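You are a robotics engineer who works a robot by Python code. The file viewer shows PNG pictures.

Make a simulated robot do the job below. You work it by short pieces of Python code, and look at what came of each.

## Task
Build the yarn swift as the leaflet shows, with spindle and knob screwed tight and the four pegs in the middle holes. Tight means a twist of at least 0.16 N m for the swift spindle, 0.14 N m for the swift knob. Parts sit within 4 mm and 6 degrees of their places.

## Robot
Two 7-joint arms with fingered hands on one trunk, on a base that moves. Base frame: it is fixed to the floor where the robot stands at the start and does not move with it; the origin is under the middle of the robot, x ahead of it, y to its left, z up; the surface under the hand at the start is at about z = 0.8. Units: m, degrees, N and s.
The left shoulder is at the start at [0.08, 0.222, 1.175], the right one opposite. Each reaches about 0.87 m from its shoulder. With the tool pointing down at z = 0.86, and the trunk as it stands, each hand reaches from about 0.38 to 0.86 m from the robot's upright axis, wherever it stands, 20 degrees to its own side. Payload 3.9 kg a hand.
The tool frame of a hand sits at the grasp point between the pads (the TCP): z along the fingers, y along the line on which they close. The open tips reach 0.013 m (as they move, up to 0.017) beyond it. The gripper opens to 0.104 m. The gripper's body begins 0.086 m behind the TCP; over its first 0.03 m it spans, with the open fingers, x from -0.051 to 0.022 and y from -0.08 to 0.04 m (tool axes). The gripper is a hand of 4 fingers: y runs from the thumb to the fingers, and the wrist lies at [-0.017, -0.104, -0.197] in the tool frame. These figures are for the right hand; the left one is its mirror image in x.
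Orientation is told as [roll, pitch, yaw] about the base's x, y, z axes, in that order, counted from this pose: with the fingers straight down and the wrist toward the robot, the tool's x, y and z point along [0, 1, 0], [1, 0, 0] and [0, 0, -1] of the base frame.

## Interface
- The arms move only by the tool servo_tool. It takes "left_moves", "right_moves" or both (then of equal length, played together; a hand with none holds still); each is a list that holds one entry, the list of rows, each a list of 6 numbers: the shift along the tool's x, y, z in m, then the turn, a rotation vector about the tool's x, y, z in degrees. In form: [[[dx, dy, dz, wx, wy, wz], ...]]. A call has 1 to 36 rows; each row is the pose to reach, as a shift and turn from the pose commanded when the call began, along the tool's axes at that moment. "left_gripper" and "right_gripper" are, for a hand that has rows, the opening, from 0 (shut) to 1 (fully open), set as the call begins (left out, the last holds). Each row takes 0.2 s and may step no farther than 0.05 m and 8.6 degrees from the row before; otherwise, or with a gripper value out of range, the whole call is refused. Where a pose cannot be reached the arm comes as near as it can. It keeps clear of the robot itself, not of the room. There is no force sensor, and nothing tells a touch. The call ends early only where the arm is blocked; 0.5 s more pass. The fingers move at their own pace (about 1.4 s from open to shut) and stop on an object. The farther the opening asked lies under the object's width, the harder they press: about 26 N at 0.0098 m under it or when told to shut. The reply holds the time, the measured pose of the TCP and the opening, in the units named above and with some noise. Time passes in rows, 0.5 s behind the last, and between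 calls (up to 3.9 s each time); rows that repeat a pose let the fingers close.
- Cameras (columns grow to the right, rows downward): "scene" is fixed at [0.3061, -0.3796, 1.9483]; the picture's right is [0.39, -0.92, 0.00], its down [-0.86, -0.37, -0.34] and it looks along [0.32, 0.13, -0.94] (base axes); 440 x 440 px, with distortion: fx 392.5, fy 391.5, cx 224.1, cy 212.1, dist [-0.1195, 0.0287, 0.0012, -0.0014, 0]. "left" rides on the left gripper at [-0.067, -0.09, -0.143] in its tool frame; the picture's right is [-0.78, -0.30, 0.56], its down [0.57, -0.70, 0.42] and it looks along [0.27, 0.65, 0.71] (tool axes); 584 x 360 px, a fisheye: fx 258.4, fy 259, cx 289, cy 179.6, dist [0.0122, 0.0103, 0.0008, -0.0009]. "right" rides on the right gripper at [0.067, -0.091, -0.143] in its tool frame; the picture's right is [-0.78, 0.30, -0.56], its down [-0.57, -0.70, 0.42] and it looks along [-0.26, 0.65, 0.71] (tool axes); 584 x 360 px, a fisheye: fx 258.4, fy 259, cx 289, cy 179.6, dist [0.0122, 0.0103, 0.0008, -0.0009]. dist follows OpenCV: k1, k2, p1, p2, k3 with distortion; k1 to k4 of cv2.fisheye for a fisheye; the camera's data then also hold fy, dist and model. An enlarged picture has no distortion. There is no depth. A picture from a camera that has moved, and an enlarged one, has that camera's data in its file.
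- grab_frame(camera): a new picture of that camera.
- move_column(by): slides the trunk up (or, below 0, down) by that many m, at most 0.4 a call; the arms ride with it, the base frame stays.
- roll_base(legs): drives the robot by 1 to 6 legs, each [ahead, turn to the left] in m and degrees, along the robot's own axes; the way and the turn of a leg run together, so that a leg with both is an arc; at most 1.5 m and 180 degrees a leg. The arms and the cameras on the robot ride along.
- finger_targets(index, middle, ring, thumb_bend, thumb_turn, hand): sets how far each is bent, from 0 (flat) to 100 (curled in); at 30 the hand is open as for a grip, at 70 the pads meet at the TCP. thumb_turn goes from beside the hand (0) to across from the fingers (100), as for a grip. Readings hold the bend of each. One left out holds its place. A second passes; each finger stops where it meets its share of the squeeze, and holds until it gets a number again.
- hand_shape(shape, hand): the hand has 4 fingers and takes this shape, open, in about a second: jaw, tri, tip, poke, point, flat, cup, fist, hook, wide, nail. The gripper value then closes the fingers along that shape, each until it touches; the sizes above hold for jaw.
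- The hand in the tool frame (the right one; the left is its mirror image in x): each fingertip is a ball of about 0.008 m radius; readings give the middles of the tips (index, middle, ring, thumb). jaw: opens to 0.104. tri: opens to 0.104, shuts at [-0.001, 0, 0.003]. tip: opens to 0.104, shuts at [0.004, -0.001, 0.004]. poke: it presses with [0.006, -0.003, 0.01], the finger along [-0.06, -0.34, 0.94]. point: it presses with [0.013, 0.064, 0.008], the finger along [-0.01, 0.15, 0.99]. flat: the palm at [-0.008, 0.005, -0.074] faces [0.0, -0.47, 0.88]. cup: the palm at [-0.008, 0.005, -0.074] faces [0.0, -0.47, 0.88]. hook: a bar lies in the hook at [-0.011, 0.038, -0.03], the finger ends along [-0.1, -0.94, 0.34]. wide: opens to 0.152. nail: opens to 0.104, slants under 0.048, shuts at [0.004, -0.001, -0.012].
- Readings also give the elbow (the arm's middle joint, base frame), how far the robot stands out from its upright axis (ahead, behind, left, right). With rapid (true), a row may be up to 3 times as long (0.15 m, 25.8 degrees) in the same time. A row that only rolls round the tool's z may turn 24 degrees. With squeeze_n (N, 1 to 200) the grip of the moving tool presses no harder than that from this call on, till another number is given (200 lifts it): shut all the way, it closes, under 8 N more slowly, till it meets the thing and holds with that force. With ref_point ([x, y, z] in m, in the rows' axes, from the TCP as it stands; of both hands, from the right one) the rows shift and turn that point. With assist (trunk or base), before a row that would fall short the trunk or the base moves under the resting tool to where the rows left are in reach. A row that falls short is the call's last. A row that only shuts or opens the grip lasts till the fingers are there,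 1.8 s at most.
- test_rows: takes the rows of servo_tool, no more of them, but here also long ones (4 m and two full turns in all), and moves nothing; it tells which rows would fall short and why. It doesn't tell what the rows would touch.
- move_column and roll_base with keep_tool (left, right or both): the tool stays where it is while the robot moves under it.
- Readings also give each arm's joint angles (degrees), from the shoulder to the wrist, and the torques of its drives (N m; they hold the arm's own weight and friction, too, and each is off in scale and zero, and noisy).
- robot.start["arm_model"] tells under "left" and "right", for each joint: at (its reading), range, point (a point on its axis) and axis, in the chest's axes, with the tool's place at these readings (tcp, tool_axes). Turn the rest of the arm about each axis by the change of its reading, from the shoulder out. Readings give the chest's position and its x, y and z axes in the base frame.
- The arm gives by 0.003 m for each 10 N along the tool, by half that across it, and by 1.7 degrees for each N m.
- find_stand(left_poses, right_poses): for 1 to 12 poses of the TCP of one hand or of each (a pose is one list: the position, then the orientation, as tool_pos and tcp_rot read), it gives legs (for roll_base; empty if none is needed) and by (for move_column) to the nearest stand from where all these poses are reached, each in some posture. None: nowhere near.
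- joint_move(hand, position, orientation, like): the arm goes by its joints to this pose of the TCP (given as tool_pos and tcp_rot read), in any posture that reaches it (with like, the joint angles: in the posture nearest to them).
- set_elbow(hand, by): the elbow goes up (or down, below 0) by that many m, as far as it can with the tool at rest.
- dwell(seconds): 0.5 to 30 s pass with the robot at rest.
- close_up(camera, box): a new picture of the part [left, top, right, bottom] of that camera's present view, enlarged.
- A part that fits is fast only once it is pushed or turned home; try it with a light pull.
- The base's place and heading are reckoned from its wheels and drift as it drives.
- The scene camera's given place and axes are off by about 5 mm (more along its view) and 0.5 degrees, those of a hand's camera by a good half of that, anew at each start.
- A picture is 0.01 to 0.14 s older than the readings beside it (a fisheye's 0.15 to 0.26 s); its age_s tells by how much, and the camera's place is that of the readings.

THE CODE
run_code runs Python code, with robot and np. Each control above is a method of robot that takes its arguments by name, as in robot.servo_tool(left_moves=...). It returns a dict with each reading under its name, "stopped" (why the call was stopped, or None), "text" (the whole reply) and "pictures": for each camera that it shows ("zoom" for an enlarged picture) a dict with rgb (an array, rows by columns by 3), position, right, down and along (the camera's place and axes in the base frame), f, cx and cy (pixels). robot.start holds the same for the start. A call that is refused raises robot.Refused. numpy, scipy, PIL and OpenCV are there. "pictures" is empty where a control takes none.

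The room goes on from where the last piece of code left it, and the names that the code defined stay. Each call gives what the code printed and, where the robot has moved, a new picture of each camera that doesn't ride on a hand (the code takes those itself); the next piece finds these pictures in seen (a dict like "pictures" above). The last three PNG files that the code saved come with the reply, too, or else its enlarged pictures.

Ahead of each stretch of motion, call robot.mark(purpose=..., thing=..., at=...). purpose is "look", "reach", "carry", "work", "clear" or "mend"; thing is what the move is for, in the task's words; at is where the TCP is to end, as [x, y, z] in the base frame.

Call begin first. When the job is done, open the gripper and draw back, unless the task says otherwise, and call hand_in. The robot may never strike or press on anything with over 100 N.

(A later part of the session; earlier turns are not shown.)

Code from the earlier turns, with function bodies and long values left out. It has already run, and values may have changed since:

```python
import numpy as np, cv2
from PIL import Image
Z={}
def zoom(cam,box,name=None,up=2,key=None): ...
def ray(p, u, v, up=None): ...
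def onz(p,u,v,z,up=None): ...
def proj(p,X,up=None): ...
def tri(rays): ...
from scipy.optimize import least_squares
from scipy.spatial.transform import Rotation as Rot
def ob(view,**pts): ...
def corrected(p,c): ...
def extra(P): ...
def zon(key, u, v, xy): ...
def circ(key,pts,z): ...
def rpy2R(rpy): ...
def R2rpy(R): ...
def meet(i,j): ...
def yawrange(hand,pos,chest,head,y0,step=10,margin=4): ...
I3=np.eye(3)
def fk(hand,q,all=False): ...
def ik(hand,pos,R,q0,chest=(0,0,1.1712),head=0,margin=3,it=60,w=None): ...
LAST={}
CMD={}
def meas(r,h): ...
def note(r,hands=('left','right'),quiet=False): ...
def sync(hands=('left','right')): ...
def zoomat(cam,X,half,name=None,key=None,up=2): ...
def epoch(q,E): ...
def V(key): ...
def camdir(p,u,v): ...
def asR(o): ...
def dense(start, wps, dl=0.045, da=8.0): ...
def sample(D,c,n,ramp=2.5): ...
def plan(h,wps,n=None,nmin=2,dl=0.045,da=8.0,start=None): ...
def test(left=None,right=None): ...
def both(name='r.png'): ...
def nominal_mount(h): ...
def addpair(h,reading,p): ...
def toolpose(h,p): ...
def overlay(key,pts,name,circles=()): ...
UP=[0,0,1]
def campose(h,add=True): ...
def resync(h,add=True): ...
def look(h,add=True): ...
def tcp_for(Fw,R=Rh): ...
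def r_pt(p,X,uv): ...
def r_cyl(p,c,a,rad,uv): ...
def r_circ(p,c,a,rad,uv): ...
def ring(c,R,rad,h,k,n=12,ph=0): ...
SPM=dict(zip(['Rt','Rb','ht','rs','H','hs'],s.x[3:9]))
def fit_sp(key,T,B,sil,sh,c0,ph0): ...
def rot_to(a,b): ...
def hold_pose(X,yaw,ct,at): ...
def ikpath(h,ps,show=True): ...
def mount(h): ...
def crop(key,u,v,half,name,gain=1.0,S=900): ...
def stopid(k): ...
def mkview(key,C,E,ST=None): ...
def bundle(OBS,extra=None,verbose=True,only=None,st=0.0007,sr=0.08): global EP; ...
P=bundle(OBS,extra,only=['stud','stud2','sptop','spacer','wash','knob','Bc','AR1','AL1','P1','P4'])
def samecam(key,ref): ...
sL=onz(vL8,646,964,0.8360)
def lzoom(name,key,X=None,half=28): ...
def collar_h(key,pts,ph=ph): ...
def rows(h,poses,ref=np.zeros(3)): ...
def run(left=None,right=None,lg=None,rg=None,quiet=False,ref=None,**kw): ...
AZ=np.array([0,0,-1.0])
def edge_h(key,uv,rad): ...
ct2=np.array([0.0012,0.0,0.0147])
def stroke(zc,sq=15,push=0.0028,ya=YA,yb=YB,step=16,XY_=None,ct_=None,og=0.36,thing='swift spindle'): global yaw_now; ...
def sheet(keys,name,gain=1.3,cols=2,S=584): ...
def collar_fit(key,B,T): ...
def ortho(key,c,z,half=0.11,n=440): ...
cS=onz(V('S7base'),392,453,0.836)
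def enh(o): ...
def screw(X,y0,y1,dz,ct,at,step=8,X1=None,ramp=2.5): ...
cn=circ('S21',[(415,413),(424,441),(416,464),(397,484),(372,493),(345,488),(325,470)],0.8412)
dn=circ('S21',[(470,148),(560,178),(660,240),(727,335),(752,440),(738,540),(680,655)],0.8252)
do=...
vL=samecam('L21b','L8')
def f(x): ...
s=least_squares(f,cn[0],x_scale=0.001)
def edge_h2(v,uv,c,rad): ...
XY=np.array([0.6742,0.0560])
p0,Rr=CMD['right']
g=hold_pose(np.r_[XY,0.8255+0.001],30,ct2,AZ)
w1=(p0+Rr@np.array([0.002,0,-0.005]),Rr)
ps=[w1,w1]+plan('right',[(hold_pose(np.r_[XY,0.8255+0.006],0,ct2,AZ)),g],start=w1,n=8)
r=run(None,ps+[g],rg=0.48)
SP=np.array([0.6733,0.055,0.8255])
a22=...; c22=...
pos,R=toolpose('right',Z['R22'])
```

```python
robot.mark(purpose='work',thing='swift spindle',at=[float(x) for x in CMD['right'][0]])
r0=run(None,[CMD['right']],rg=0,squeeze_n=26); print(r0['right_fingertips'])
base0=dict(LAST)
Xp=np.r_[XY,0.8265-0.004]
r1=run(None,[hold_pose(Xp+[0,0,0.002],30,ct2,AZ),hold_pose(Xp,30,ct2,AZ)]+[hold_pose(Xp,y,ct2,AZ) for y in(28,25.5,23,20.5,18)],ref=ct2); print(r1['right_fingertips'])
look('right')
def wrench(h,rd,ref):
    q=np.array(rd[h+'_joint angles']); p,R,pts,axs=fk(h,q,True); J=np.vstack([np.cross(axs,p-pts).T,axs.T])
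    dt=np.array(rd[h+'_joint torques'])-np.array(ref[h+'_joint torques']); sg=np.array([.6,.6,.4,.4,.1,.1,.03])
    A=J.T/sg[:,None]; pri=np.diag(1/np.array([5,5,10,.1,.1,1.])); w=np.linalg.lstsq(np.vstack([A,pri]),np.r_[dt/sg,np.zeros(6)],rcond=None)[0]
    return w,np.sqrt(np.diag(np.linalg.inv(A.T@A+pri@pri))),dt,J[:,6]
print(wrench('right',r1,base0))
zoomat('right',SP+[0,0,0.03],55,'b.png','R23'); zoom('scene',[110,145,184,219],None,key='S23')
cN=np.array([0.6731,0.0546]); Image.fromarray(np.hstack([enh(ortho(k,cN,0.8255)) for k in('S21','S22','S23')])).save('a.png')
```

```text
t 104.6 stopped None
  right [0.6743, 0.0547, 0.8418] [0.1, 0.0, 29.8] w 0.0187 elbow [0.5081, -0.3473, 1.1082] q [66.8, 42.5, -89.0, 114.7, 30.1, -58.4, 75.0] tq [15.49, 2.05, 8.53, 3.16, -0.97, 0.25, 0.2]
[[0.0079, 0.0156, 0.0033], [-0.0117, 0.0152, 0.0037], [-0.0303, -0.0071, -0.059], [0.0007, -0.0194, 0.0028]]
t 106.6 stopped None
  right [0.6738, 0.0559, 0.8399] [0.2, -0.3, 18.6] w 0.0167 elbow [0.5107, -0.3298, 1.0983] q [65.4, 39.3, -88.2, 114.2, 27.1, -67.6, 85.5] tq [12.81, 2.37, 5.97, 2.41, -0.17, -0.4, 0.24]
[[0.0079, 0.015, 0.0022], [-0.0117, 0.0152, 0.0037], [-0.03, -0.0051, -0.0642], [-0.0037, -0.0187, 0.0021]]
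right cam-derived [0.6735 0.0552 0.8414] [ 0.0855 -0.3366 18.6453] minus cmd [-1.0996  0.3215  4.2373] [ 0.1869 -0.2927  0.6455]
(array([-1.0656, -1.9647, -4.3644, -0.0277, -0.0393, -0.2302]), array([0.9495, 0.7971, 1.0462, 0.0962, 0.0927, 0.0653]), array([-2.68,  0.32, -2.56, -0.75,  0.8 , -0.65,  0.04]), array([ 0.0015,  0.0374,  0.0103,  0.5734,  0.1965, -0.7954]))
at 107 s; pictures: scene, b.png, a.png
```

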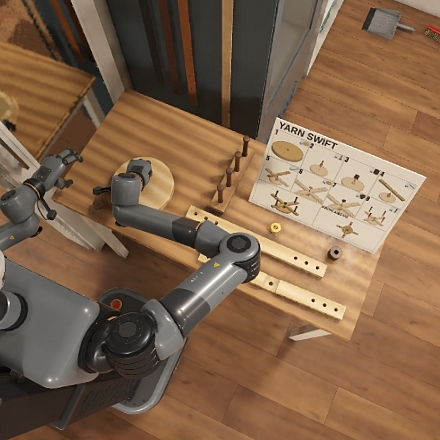

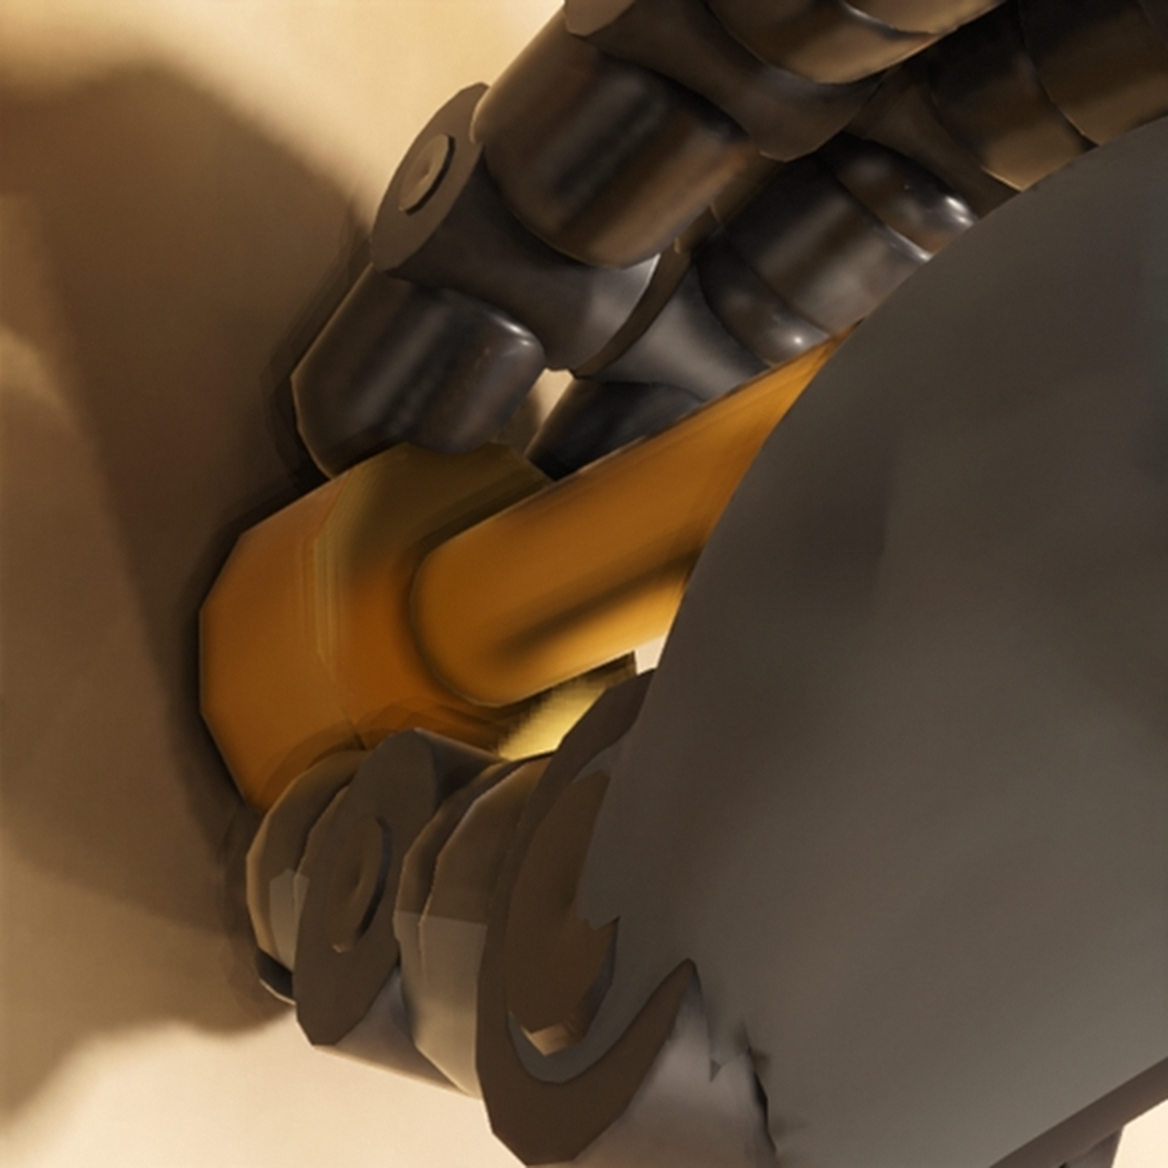

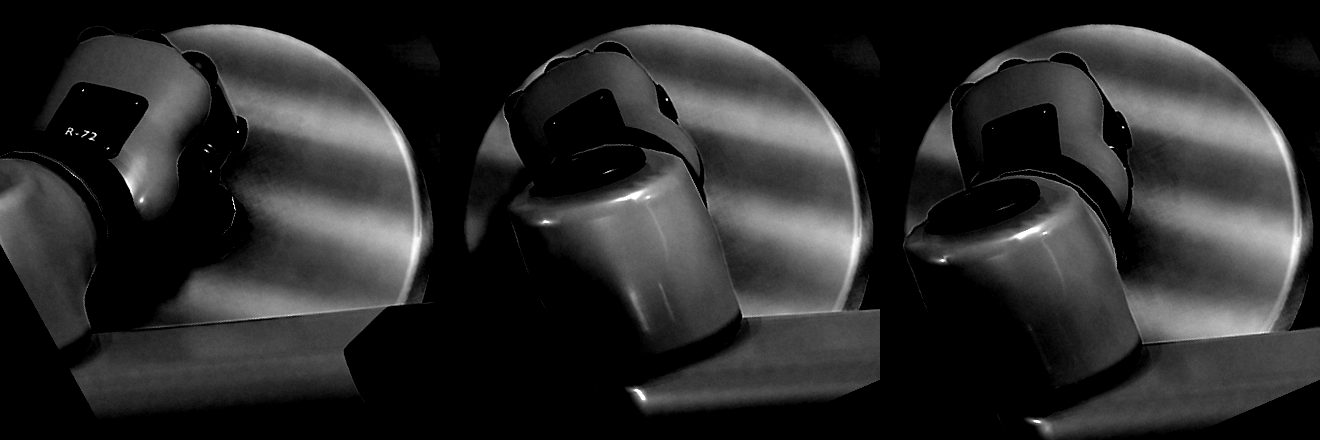

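```python
print(fit_sp('R23',{0:(408,444),1:(335,478)},{1:(240,533),2:(199,610),3:(201,708),4:(246,800)},[(555,481),(700,405),(830,339),(540,692),(660,635)],[],SP,np.radians(88.7)))
r2=run(None,[hold_pose(Xp,y,ct2,AZ) for y in(16,14,12,10,10)],ref=ct2); print(r2['right_fingertips'])
look('right'); print(wrench('right',r2,base0))
zoomat('right',SP+[0,0,0.03],55,'b.png','R24'); zoom('scene',[110,145,184,219],None,key='S24')
Image.fromarray(np.hstack([enh(ortho(k,cN,0.8255)) for k in('S22','S23','S24')])).save('a.png')
```

```text
fit rms 0.12676039512752454 sd [0.725  0.2288 1.1824 0.3238 0.861  0.5363] ph 60.41055094235088
(array([0.6759, 0.053 , 0.8236]), array([-0.1092,  0.0264,  0.9937]))
t 107.8 stopped None
  right [0.6738, 0.0561, 0.8398] [0.3, -0.2, 11.1] w 0.0163 elbow [0.514, -0.3227, 1.0889] q [64.5, 36.9, -87.1, 113.4, 26.6, -73.9, 91.3] tq [12.13, 3.62, 5.69, 2.38, -0.15, -0.66, 0.38]
[[0.0079, 0.015, 0.0022], [-0.0108, 0.0158, 0.0049], [-0.03, -0.0051, -0.0642], [-0.0038, -0.0192, 0.0012]]
right cam-derived [0.6719 0.0564 0.8417] [ 0.3528 -0.0389 11.1729] minus cmd [-2.5258  1.5687  4.452 ] [0.3539 0.0266 1.1731]
(array([-1.3653, -3.0069, -4.1578,  0.0017, -0.0785, -0.4357]), array([0.9296, 0.7385, 0.9979, 0.0965, 0.0927, 0.0654]), array([-3.36,  1.57, -2.84, -0.78,  0.82, -0.91,  0.18]), array([ 0.0064,  0.0369,  0.0104,  0.5921,  0.1218, -0.7966]))
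at 108 s; pictures: scene, b.png, a.png
```

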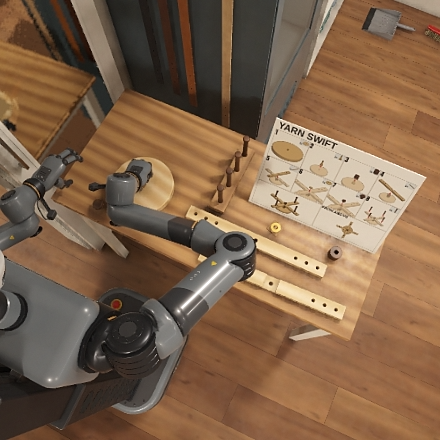

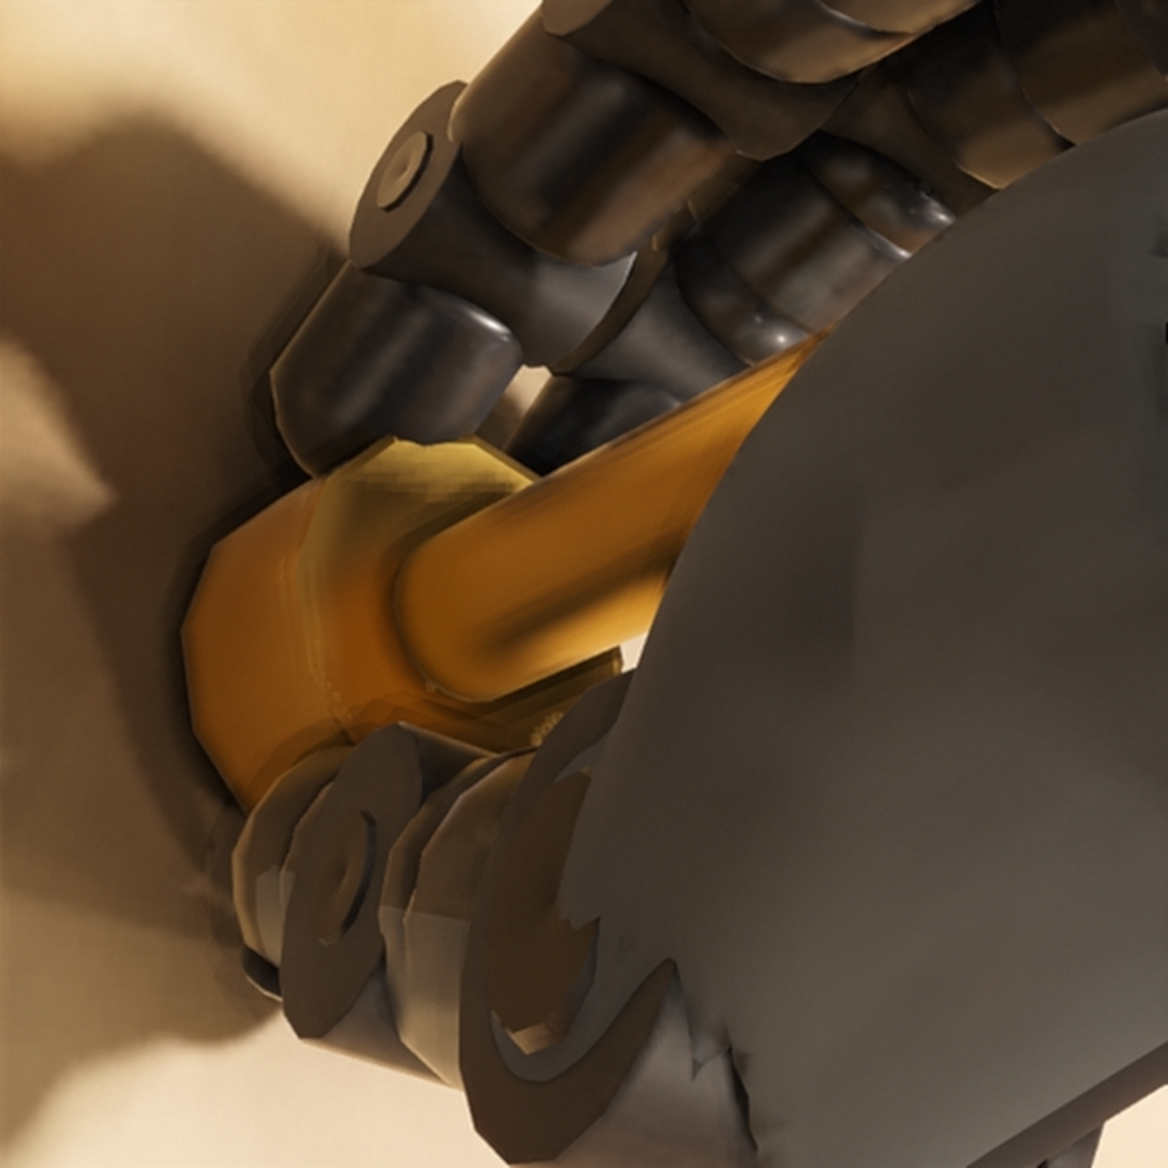

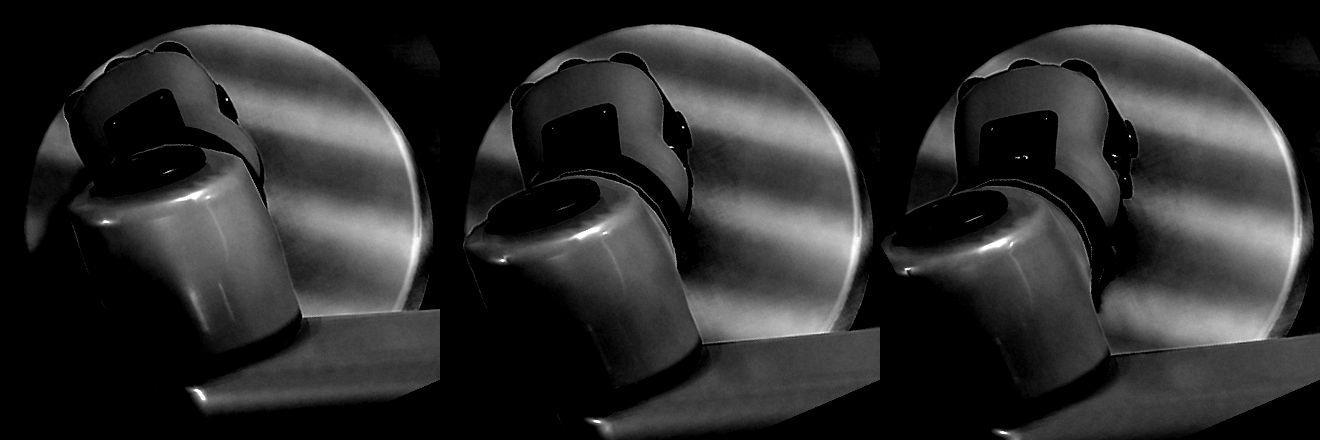

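```python
print('leaflet top corner',tri([ray(V('Sfull'),277,117),ray(V('L8rack'),366,190)]))
p0,Rr=CMD['right']; sp_=P['spacer']; print(sp_)
w0=hold_pose(np.r_[XY,0.8265-0.001],12,ct2,AZ)
ps=[w0,w0]+plan('right',[(w0[0]+[0,0,0.045],14),(w0[0]+[0,-0.012,0.095],20),([0.655,-0.20,0.975],40),([0.69,-0.53,0.93],58),([sp_[0],sp_[1],0.885],60),([sp_[0],sp_[1],0.862],60)],start=w0)
print(len(ps)); t=test(None,ps)
if 'every row is in reach' in t['text']:
    robot.mark(purpose='reach',thing='spacer',at=[float(x) for x in ps[-1][0]])
    r=run(None,ps+[ps[-1]],rg=0.56); look('right'); print(r['right_fingertips'])
    zoomat('right',sp_,55,'b.png','R25'); zoom('scene',[110,145,184,219],'a.png',key='S25'); lzoom('c.png','L25',SP+[0,0,0.04],50)
```

```text
leaflet top corner (array([ 0.9133, -0.2787,  1.0639]), [0.00044978435562716167, 0.00044978435562707336])
[ 0.7024 -0.5782  0.8293]
22
TEST every row is in reach
right fingertips at the last pose, as now bent (base frame): [[0.703, -0.562, 0.858], [0.72, -0.571, 0.857], [0.726, -0.598, 0.925], [0.696, -0.597, 0.859]]
t 112.7 stopped None
  right [0.7027, -0.5776, 0.8596] [0.3, -0.3, 60.2] w 0.0583 elbow [0.4008, -0.4724, 1.1661] q [55.2, 76.6, -69.8, 42.0, 141.0, -76.6, -93.8] tq [14.0, 11.5, 5.05, -1.16, 0.18, 0.03, 0.24]
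right cam-derived [ 0.7023 -0.5789  0.8605] [ 0.1447 -0.1338 60.1797] minus cmd [-0.1008 -0.7128 -1.4559] [0.1882 0.0587 0.1798]
[[0.0102, 0.037, 0.0038], [-0.011, 0.0367, 0.0032], [-0.0296, -0.0072, -0.0537], [-0.0008, -0.0382, 0.0026]]
at 113 s; pictures: scene, b.png, a.png, c.png
```

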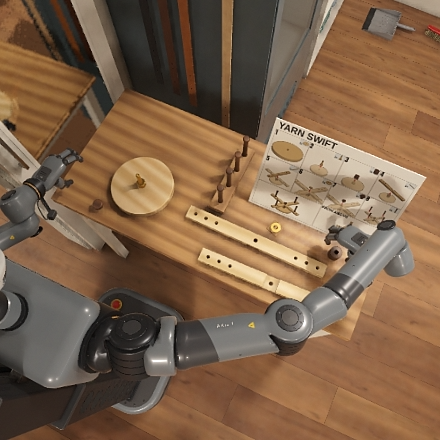

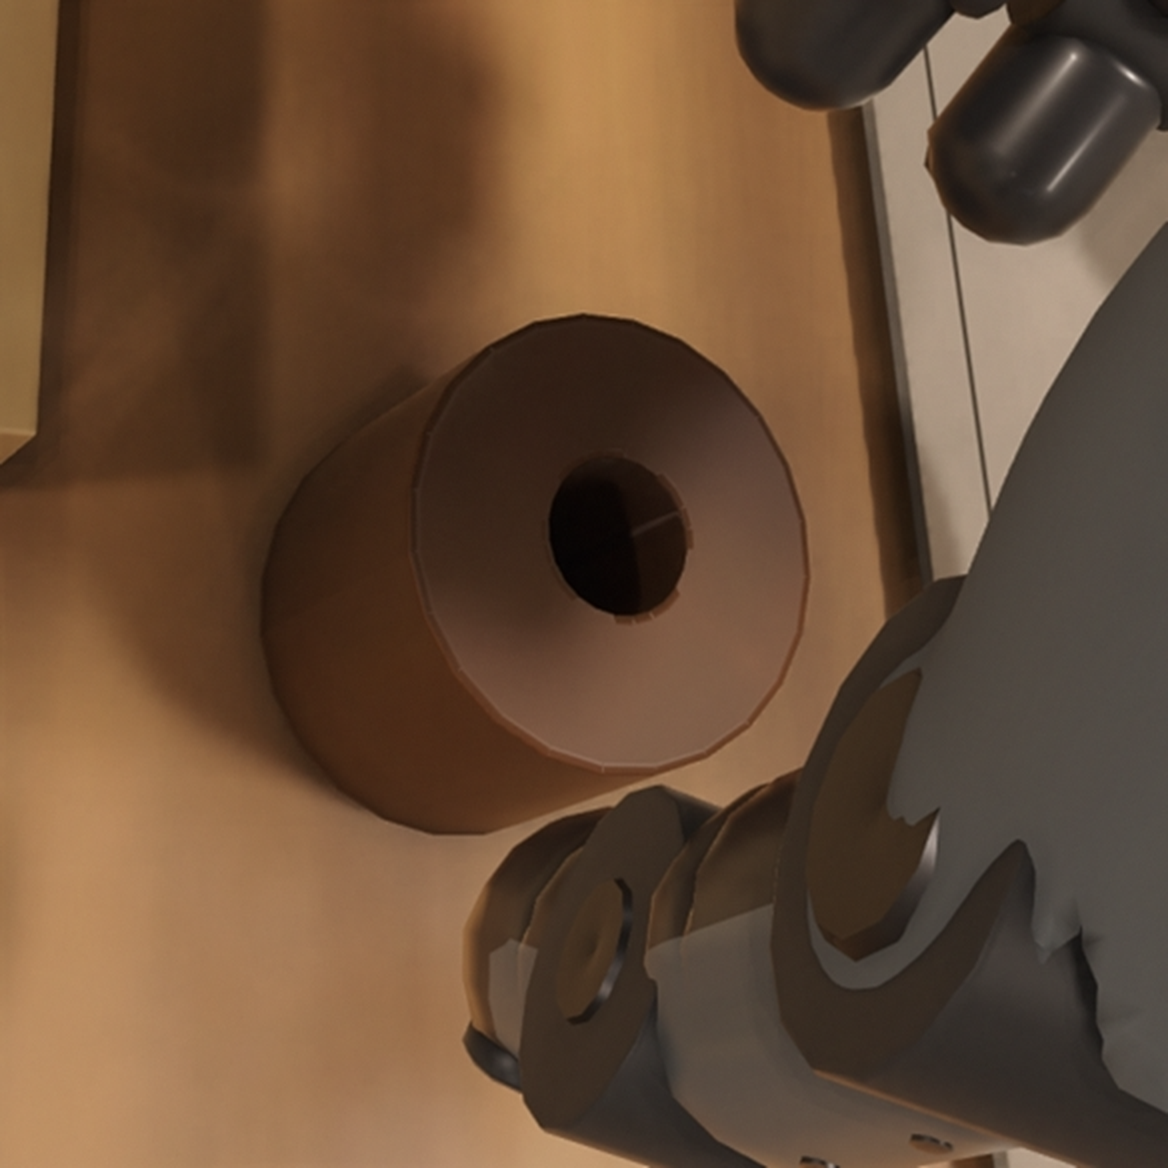

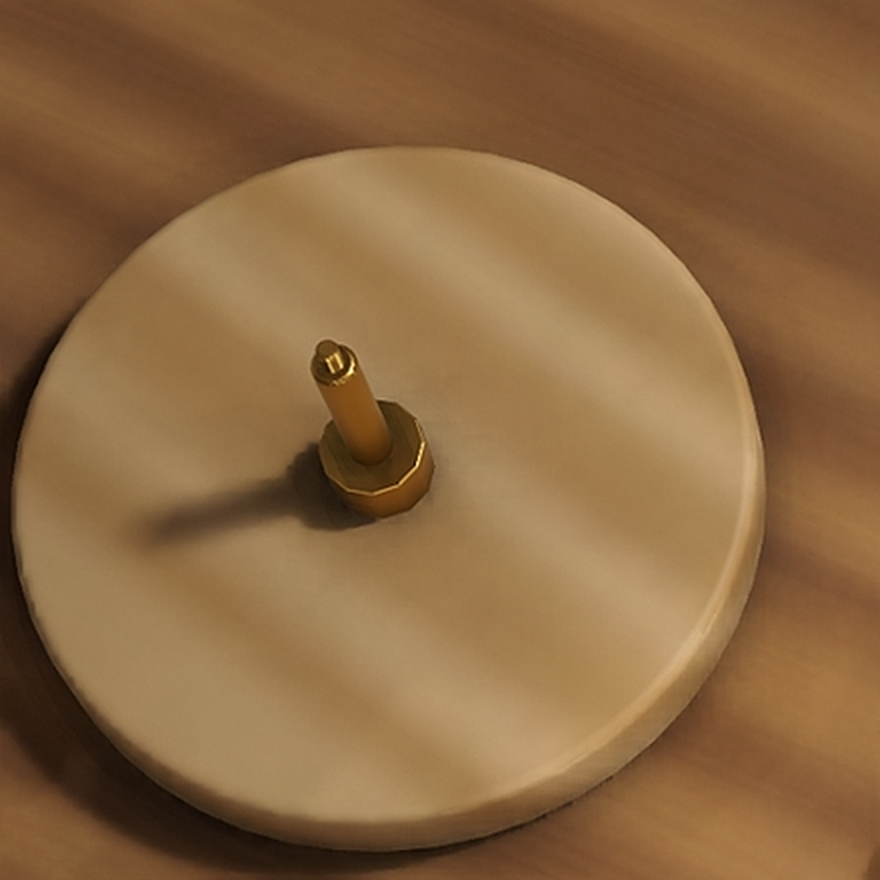

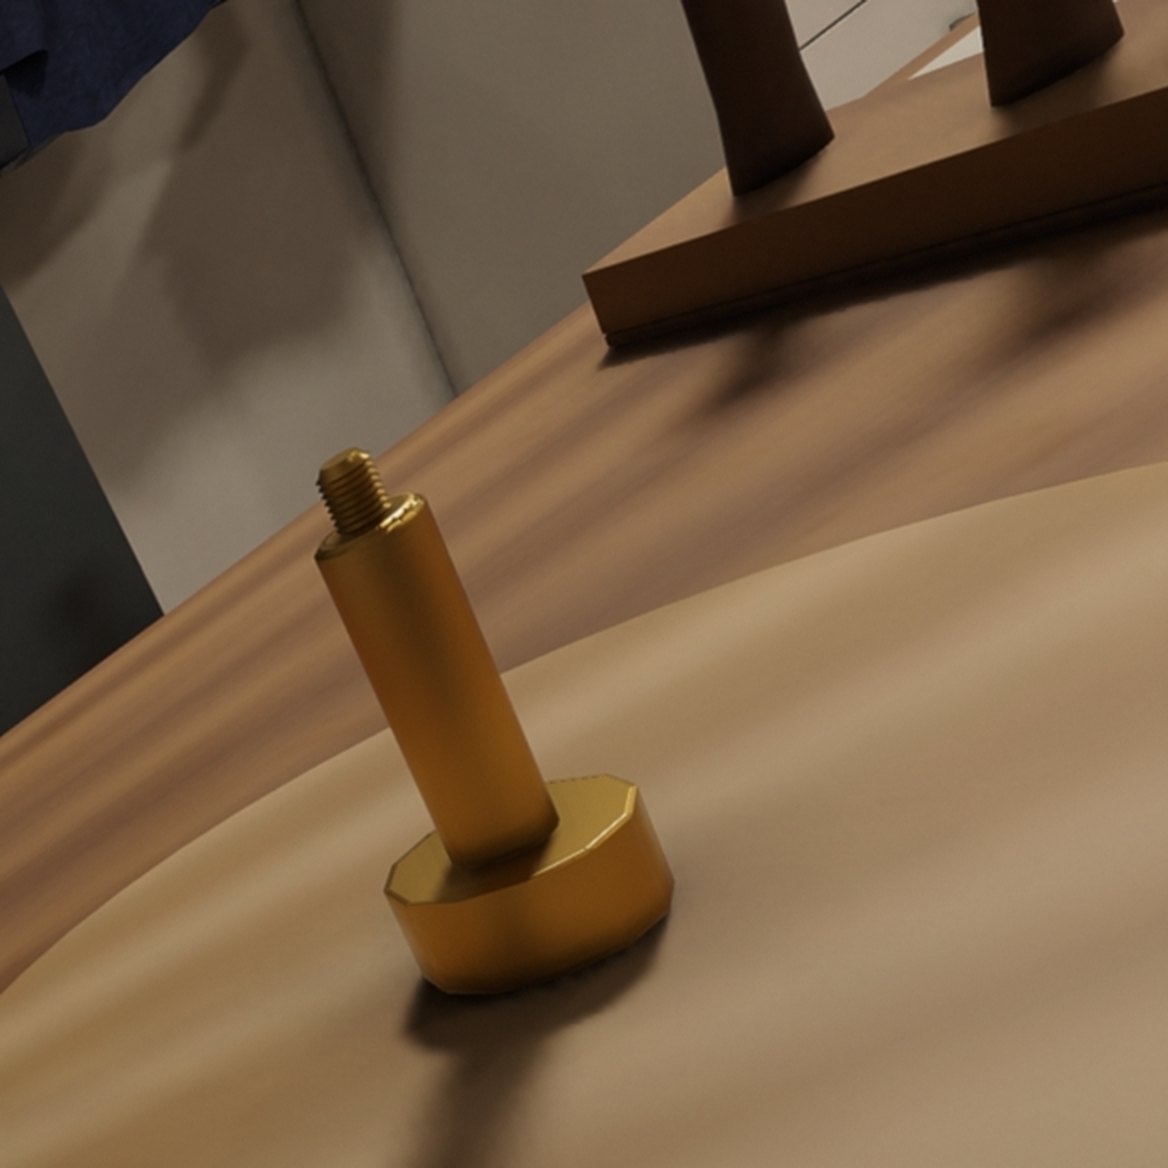

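```python
TP=[(583,314),(490,346),(425,435),(411,550),(459,675),(552,755),(660,772),(750,725),(808,575),(790,480),(727,375),(642,322)]
BP=[(261,630),(275,525),(300,738),(360,808),(440,833)]
v=V('R25'); U=np.array(UP,float)
def f(x):
    c=x[:3]; o=[]
    for uv in TP:o+=r_circ(v,c,U,x[3],uv)
    for uv in BP:o+=r_circ(v,c-[0,0,x[4]],U,x[3],uv)
    return np.r_[o,(c[2]-0.8293)*300]
s=least_squares(f,[0.7024,-0.578,0.8293,0.0185,0.03],x_scale=0.001); print(s.x,np.std(s.fun)); SPC=s.x.copy()
pos,R=toolpose('right',Z['R25']); print('in tool',R.T@(SPC[:3]-pos),circ('R25',[(549,525),(603,456),(686,530),(630,616)],SPC[2]))
ob('S25',top=(326,348)); ob('L25',top=(343,458)); ob('R25',spacer=(619,537))
print(tri([ray(V('S25'),326,348),ray(V('L25'),343,458)]),onz(V('S25'),326,348,0.9003))
```

```text
[ 0.7031 -0.5784  0.8293  0.0187  0.0297] 0.12435968258088152
in tool [-0.0005  0.0008  0.0312] (array([ 0.7032, -0.5783]), np.float64(0.006535506606696558), np.float64(3.219578492592989e-05))
(array([0.6731, 0.0546, 0.9001]), [0.0003965575696896821, 0.0003965575696896786]) [0.6727 0.0541 0.9003]
at 113 s; pictures: none, as the robot has not moved
```

```python
p0,Rr=CMD['right']; g=(p0+Rr@np.array([-0.001,0.0012,0.036]),Rr)
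robot.mark(purpose='reach',thing='spacer',at=[float(x) for x in g[0]])
run(None,plan('right',[g],n=4),quiet=True)
r=run(None,[g],rg=0,squeeze_n=12); print(r['right_fingertips'])
TOP=np.array([0.6733,0.0546,0.9001])
hv=np.r_[TOP[:2]+[0.0005,0.001],TOP[2]+0.014+0.025]
ps=plan('right',[(g[0]+[0,0,0.04],60),([0.675,-0.47,0.94],60),([0.655,-0.2,0.975],60),(hv+[0,-0.025,0.022],60),(hv,60)])
t=test(None,ps)
if 'every row is in reach' in t['text']:
    robot.mark(purpose='carry',thing='spacer',at=[float(x) for x in hv])
    r=run(None,ps+[ps[-1]]); look('right'); print(r['right_fingertips'])
    zoomat('right',TOP+[0,0,0.0],62,'b.png','R26'); lzoom('c.png','L26',TOP+[0,0,0.012],42)
```

```text
t 115.8 stopped None
  right [0.7035, -0.5783, 0.8254] [0.1, -0.1, 60.1] w 0.0287 elbow [0.4243, -0.4562, 1.1411] q [54.4, 69.6, -70.6, 32.1, 141.5, -77.3, -98.4] tq [14.54, 11.0, 4.2, -1.51, 0.1, -0.05, 0.19]
[[0.0091, 0.021, 0.0044], [-0.0116, 0.0204, 0.0039], [-0.03, -0.007, -0.0561], [-0.0004, -0.0247, 0.0029]]
TEST every row is in reach
right fingertips at the last pose, as now bent (base frame): [[0.676, 0.077, 0.935], [0.693, 0.067, 0.935], [0.696, 0.034, 0.995], [0.661, 0.033, 0.936]]
t 120.0 stopped None
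  right [0.673, 0.0559, 0.9401] [0.2, -0.1, 60.1] w 0.0262 elbow [0.507, -0.3697, 1.1702] q [76.2, 51.9, -78.9, 119.5, 65.4, -47.8, 31.3] tq [15.27, 2.92, 8.98, 0.87, -1.05, 0.82, 0.17]
right cam-derived [0.6714 0.0565 0.9401] [ 0.2046 -0.1777 60.0677] minus cmd [-2.3513  0.8702  1.0446] [0.2561 0.0885 0.068 ]
[[0.0091, 0.021, 0.0044], [-0.0111, 0.0183, 0.0046], [-0.0301, -0.0047, -0.0645], [-0.0004, -0.0247, 0.0029]]
at 120 s; pictures: scene, b.png, c.png
```

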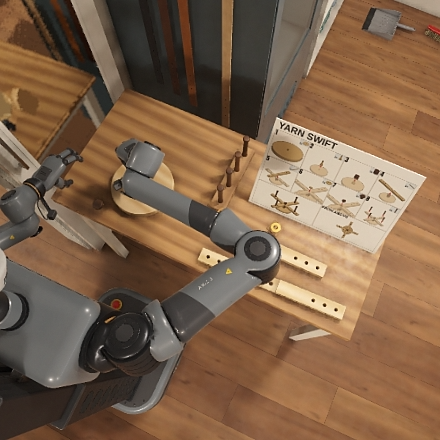

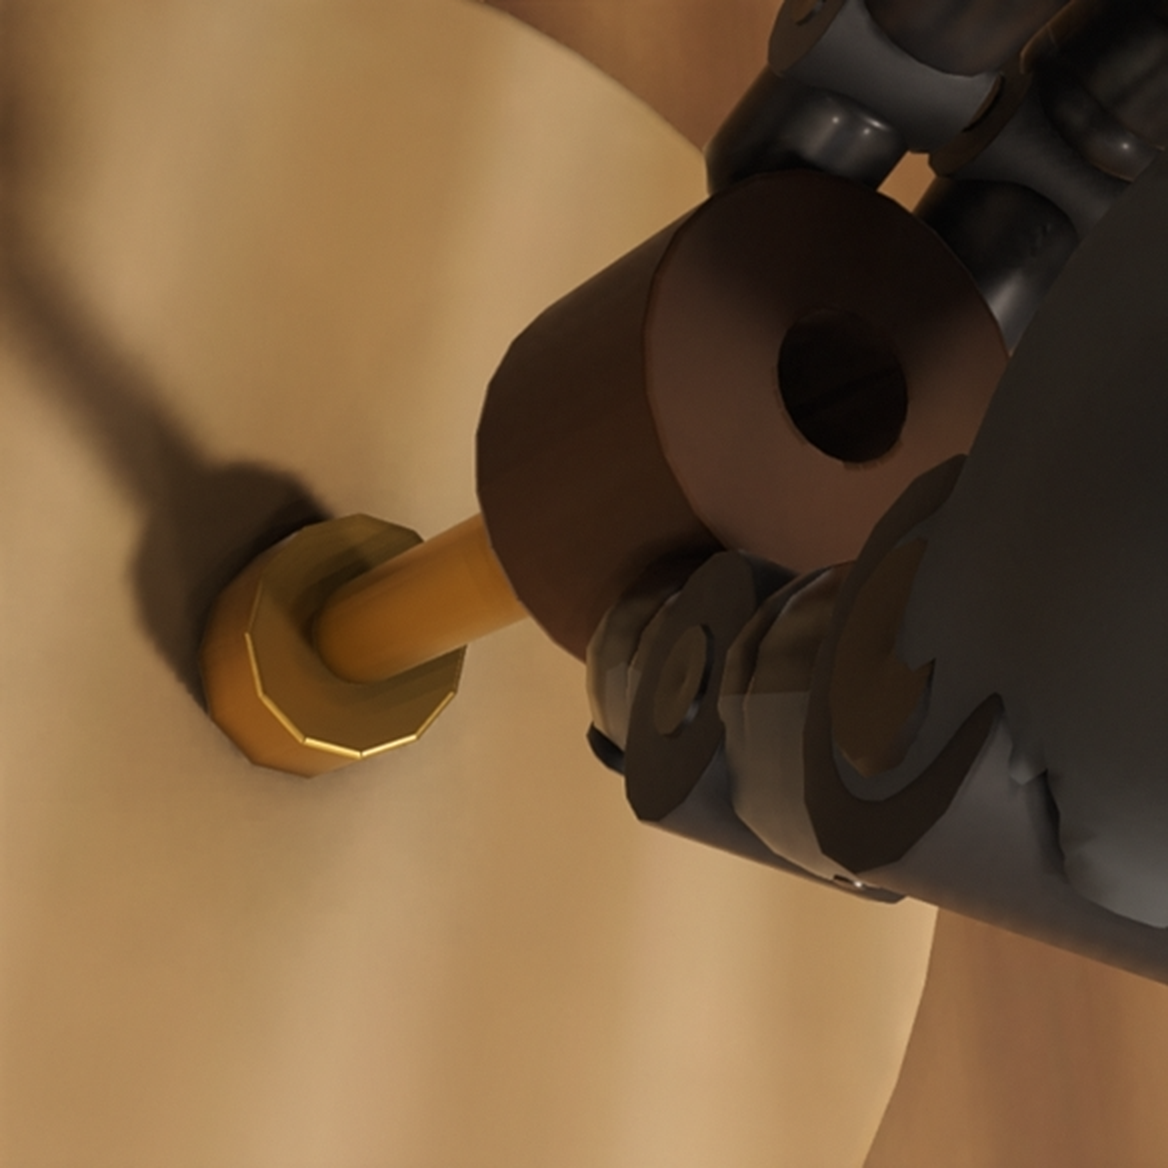

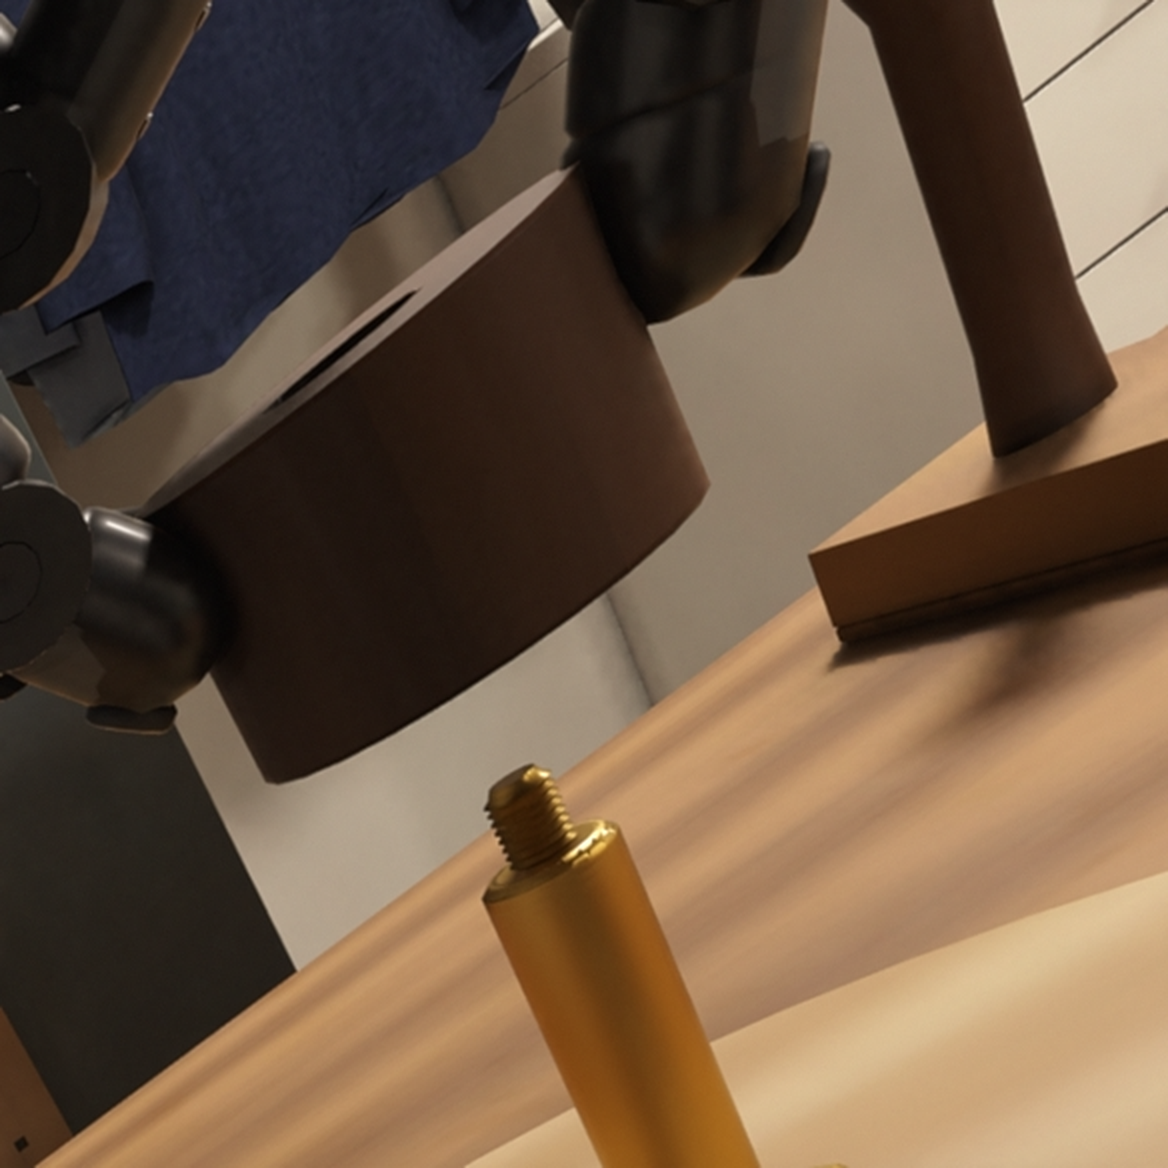

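```python
def axis_of(t): return Rot.from_rotvec([t[0],t[1],0]).as_matrix()[:,2]
vR=V('R26'); vL=V('L26'); rs_,hs_=SPC[3],SPC[4]
def f(x):
    cb=x[:3]; a=axis_of(x[3:5]); ctp=cb+a*hs_; sb=x[5:8]; dl=x[8:11]; o=[]
    for uv in[(800,169),(713,199),(660,265),(644,340),(655,420),(690,505),(900,202),(965,268),(1006,345)]: o+=r_circ(vR,ctp,a,rs_,uv)
    o+=r_pt(vR,ctp,(843,385))
    for uv in[(476,470),(489,385),(515,338),(490,540),(525,610),(570,652)]: o+=r_circ(vR,cb,a,rs_,uv)
    for k,uv in enumerate([(360,515),(304,529),(263,573),(248,633),(263,696),(304,740),(360,755),(417,738),(456,691)]): o+=r_pt(vR,ring(sb,I3,SPM['Rt'],SPM['ht'],k,ph=x[11]),uv)
    for uv in[(425,541),(475,515),(400,675),(520,620)]: o+=r_cyl(vR,sb,U,0.0059,uv)
    for uv in[(212,675),(262,770),(650,330),(706,478)]: o+=r_cyl(vL,cb+dl,a,rs_,uv)
    for uv in[(350,757),(480,680),(600,597),(680,522)]: o+=r_circ(vL,cb+dl,a,rs_,uv)
    o+=r_pt(vL,ctp+dl,(347,343))+r_pt(vL,sb+dl+[0,0,SPM['H']],(519,778))
    for uv in[(486,905),(600,1160),(622,832),(755,1160)]: o+=r_cyl(vL,sb+dl,U,0.0059,uv)
    return np.r_[np.array(o)/0.15,dl/0.002]
s=least_squares(f,np.r_[TOP+[0,0,0.014],0,0,TOP-[0,0,0.0746],0,0,0,1.5],x_scale=0.001,loss='soft_l1'); x=s.x
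print(x,np.std(s.fun),np.sqrt(np.diag(np.linalg.inv(s.jac.T@s.jac))))
cb=x[:3];a=axis_of(x[3:5]);D=x[5:8]+[0,0,SPM['H']]-cb; pos,R=toolpose('right',Z['R26'])
print('top rel. to spacer bottom',D*1000,'tilt',np.degrees(x[3:5]),'in tool',R.T@(cb-pos),R.T@a)
```

```text
[ 0.6698  0.0557  0.9153 -0.0076  0.0022  0.6716  0.0556  0.8254  0.0006
 -0.0001  0.0006  1.5473] 0.8908302479556238 [0.0002 0.0002 0.0004 0.0056 0.0041 0.0002 0.0001 0.0004 0.0008 0.0005
 0.0004 0.0049]
top rel. to spacer bottom [  1.8615  -0.0666 -15.2329] tilt [-0.4363  0.1269] in tool [ 0.001  -0.0016  0.0249] [ 0.0055  0.0108 -0.9999]
at 120 s; pictures: none, as the robot has not moved
```

```python
p0,Rr=CMD['right']; Rn=rot_to(a,U)@Rr; cs=R.T@(cb-pos); Xb=p0+Rr@cs+np.array([0.0016,-0.0001,0])
def at_(dz): return (Xb+[0,0,dz]-Rn@cs,Rn)
robot.mark(purpose='carry',thing='spacer',at=[float(x) for x in at_(-0.0735)[0]])
r=run(None,[at_(z) for z in(-0.004,-0.011,-0.018,-0.023,-0.027,-0.030)]); look('right'); print(r['right_fingertips'])
lzoom('c.png','L27',TOP+[0,0,0.0],42)
```

```text
t 121.5 stopped None
  right [0.6743, 0.0544, 0.9087] [0.1, -0.1, 60.1] w 0.0262 elbow [0.5058, -0.3713, 1.1545] q [73.1, 50.4, -80.7, 117.7, 61.2, -45.8, 31.3] tq [15.6, 2.97, 9.3, 1.92, -1.03, 0.83, 0.25]
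right cam-derived [0.6741 0.0534 0.9098] [ 0.1333 -0.1317 60.229 ] minus cmd [-1.2289 -1.938   0.6445] [-0.2559  0.176   0.2296]
[[0.0091, 0.021, 0.0044], [-0.0111, 0.0183, 0.0046], [-0.0301, -0.0047, -0.0645], [-0.0004, -0.0247, 0.0029]]
at 122 s; pictures: scene, c.png
```

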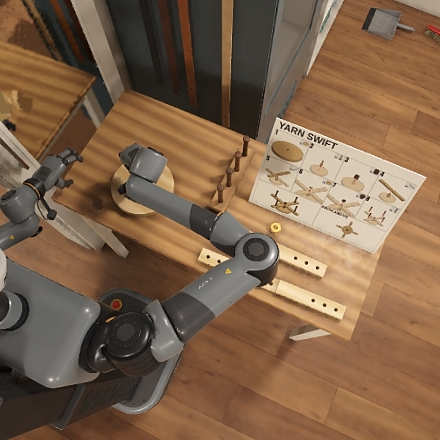

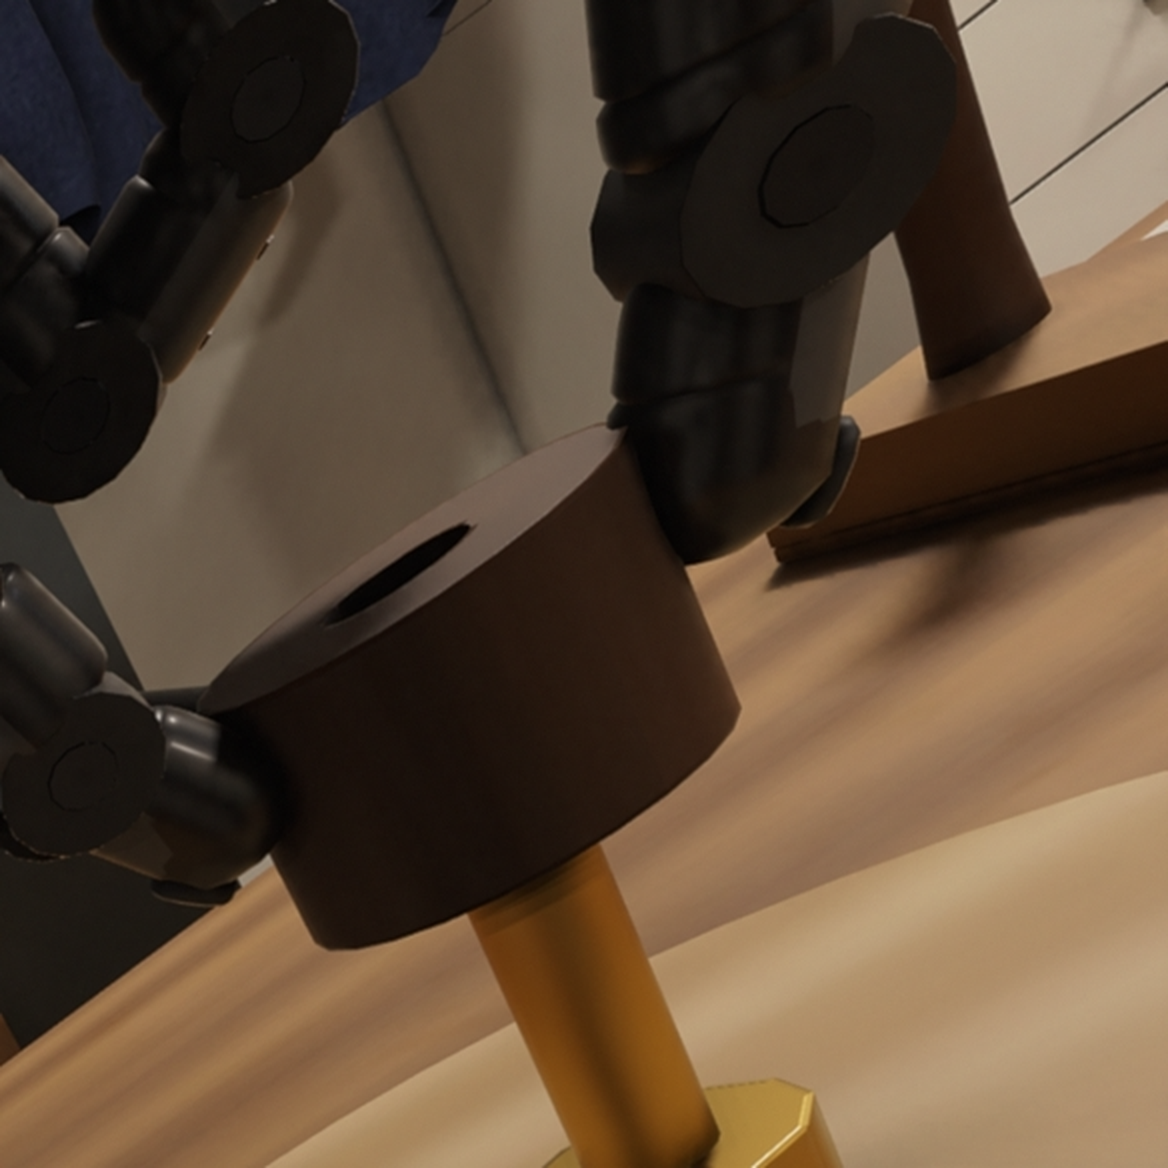

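```python
robot.mark(purpose='carry',thing='spacer',at=[float(x) for x in at_(-0.0742)[0]])
r=run(None,plan('right',[at_(-0.0742)],n=6)); look('right'); print(r['right_fingertips'])
lzoom('c.png','L28',TOP+[0,0,-0.035],50)
print('frame behind',[onz(V('R8arms'),u,v,0.0) for u,v in[(1020,920),(1100,975),(630,728)]])
for pk in[([0.49,0.275,0.875],[0,-58,-5]),([0.50,0.28,0.86],[0,-50,-5])]:
    pl=plan('left',[pk],dl=0.03,da=6); print(len(pl)); ikpath('left',pl); test(pl,None)
```

```text
t 123.1 stopped None
  right [0.6752, 0.0548, 0.8672] [0.1, -0.2, 60.2] w 0.0261 elbow [0.5067, -0.3631, 1.1312] q [68.7, 47.6, -83.5, 114.3, 54.6, -42.7, 32.1] tq [14.12, 1.77, 7.62, 2.09, -0.77, 0.75, 0.25]
right cam-derived [0.6739 0.054  0.8673] [ 0.0484 -0.2376 60.1872] minus cmd [-1.4801 -1.2901  2.4125] [-0.2064  0.0497  0.1873]
[[0.0091, 0.021, 0.0044], [-0.0111, 0.0183, 0.0046], [-0.0301, -0.0047, -0.0645], [-0.0004, -0.0247, 0.0029]]
frame behind [array([-0.5948,  0.3067,  0.    ]), array([-0.5116,  0.6012,  0.    ]), array([-0.6244, -0.6858,  0.    ])]
7
[0.6079 0.2495 0.8844] [  0. -31.  -2.] [-35.  45. -17. 139. -27. -35.  60.] 0.01 [0.1021 0.4111 0.9935]
[0.5909 0.2532 0.8831] [  0. -35.  -3.] [-42.  38. -14. 138. -36. -25.  61.] 0.05 [0.0654 0.3809 0.9938]
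[0.5653 0.2587 0.881 ] [ -0. -41.  -3.] [-51.  24. -10. 135. -48.  -7.  63.] 0.0 [0.0177 0.3074 0.9924]
[0.5397 0.2643 0.879 ] [ -0. -46.  -4.] [-58.   6.  -6. 132. -53.  13.  57.] 0.01 [-0.0024  0.2162  0.9958]
[0.5141 0.2698 0.8769] [ -0. -52.  -4.] [-62.  -4.  -3. 129. -50.  29.  49.] 0.0 [-0.0031  0.1626  1.0059]
[0.4971 0.2735 0.8756] [ -0. -56.  -5.] [-63. -14.   1. 126. -53.  42.  51.] 0.06 [0.0124 0.1199 1.006 ]
[0.49  0.275 0.875] [ -0. -58.  -5.] [-63. -17.   3. 125. -54.  47.  51.] 0.0 [0.0196 0.1066 1.0057]
TEST every row is in reach
left fingertips at the last pose, as now bent (base frame): [[0.513, 0.264, 0.902], [0.515, 0.285, 0.903], [0.444, 0.31, 0.895], [0.473, 0.277, 0.838]]
7
[0.6085 0.2498 0.8836] [  0. -30.  -2.] [-34.  45. -17. 139. -26. -35.  60.] 0.0 [0.1044 0.4132 0.9942]
[0.5928 0.2542 0.8802] [  0. -33.  -3.] [-41.  41. -15. 138. -33. -28.  61.] 0.03 [0.0728 0.3908 0.9962]
[0.5693 0.2607 0.8751] [  0. -37.  -3.] [-49.  30. -11. 136. -43. -13.  62.] 0.0 [0.0294 0.3399 0.9978]
[0.5457 0.2673 0.8699] [  0. -42.  -4.] [-56.  17.  -7. 133. -50.   3.  61.] 0.0 [0.0002 0.2692 0.9989]
[0.5222 0.2738 0.8648] [  0. -46.  -4.] [-60.   5.  -4. 131. -51.  18.  55.] 0.09 [-0.0091  0.2073  1.0047]
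[0.5065 0.2782 0.8614] [  0. -49.  -5.] [-62.  -0.  -2. 129. -48.  26.  51.] 0.04 [-0.0103  0.1822  1.0101]
[0.5  0.28 0.86] [  0. -50.  -5.] [-63.  -3.  -1. 128. -50.  31.  51.] 0.05 [-0.0075  0.1675  1.0101]
TEST every row is in reach
left fingertips at the last pose, as now bent (base frame): [[0.527, 0.269, 0.884], [0.529, 0.289, 0.884], [0.458, 0.315, 0.887], [0.478, 0.283, 0.826]]
at 123 s; pictures: scene, c.png
```

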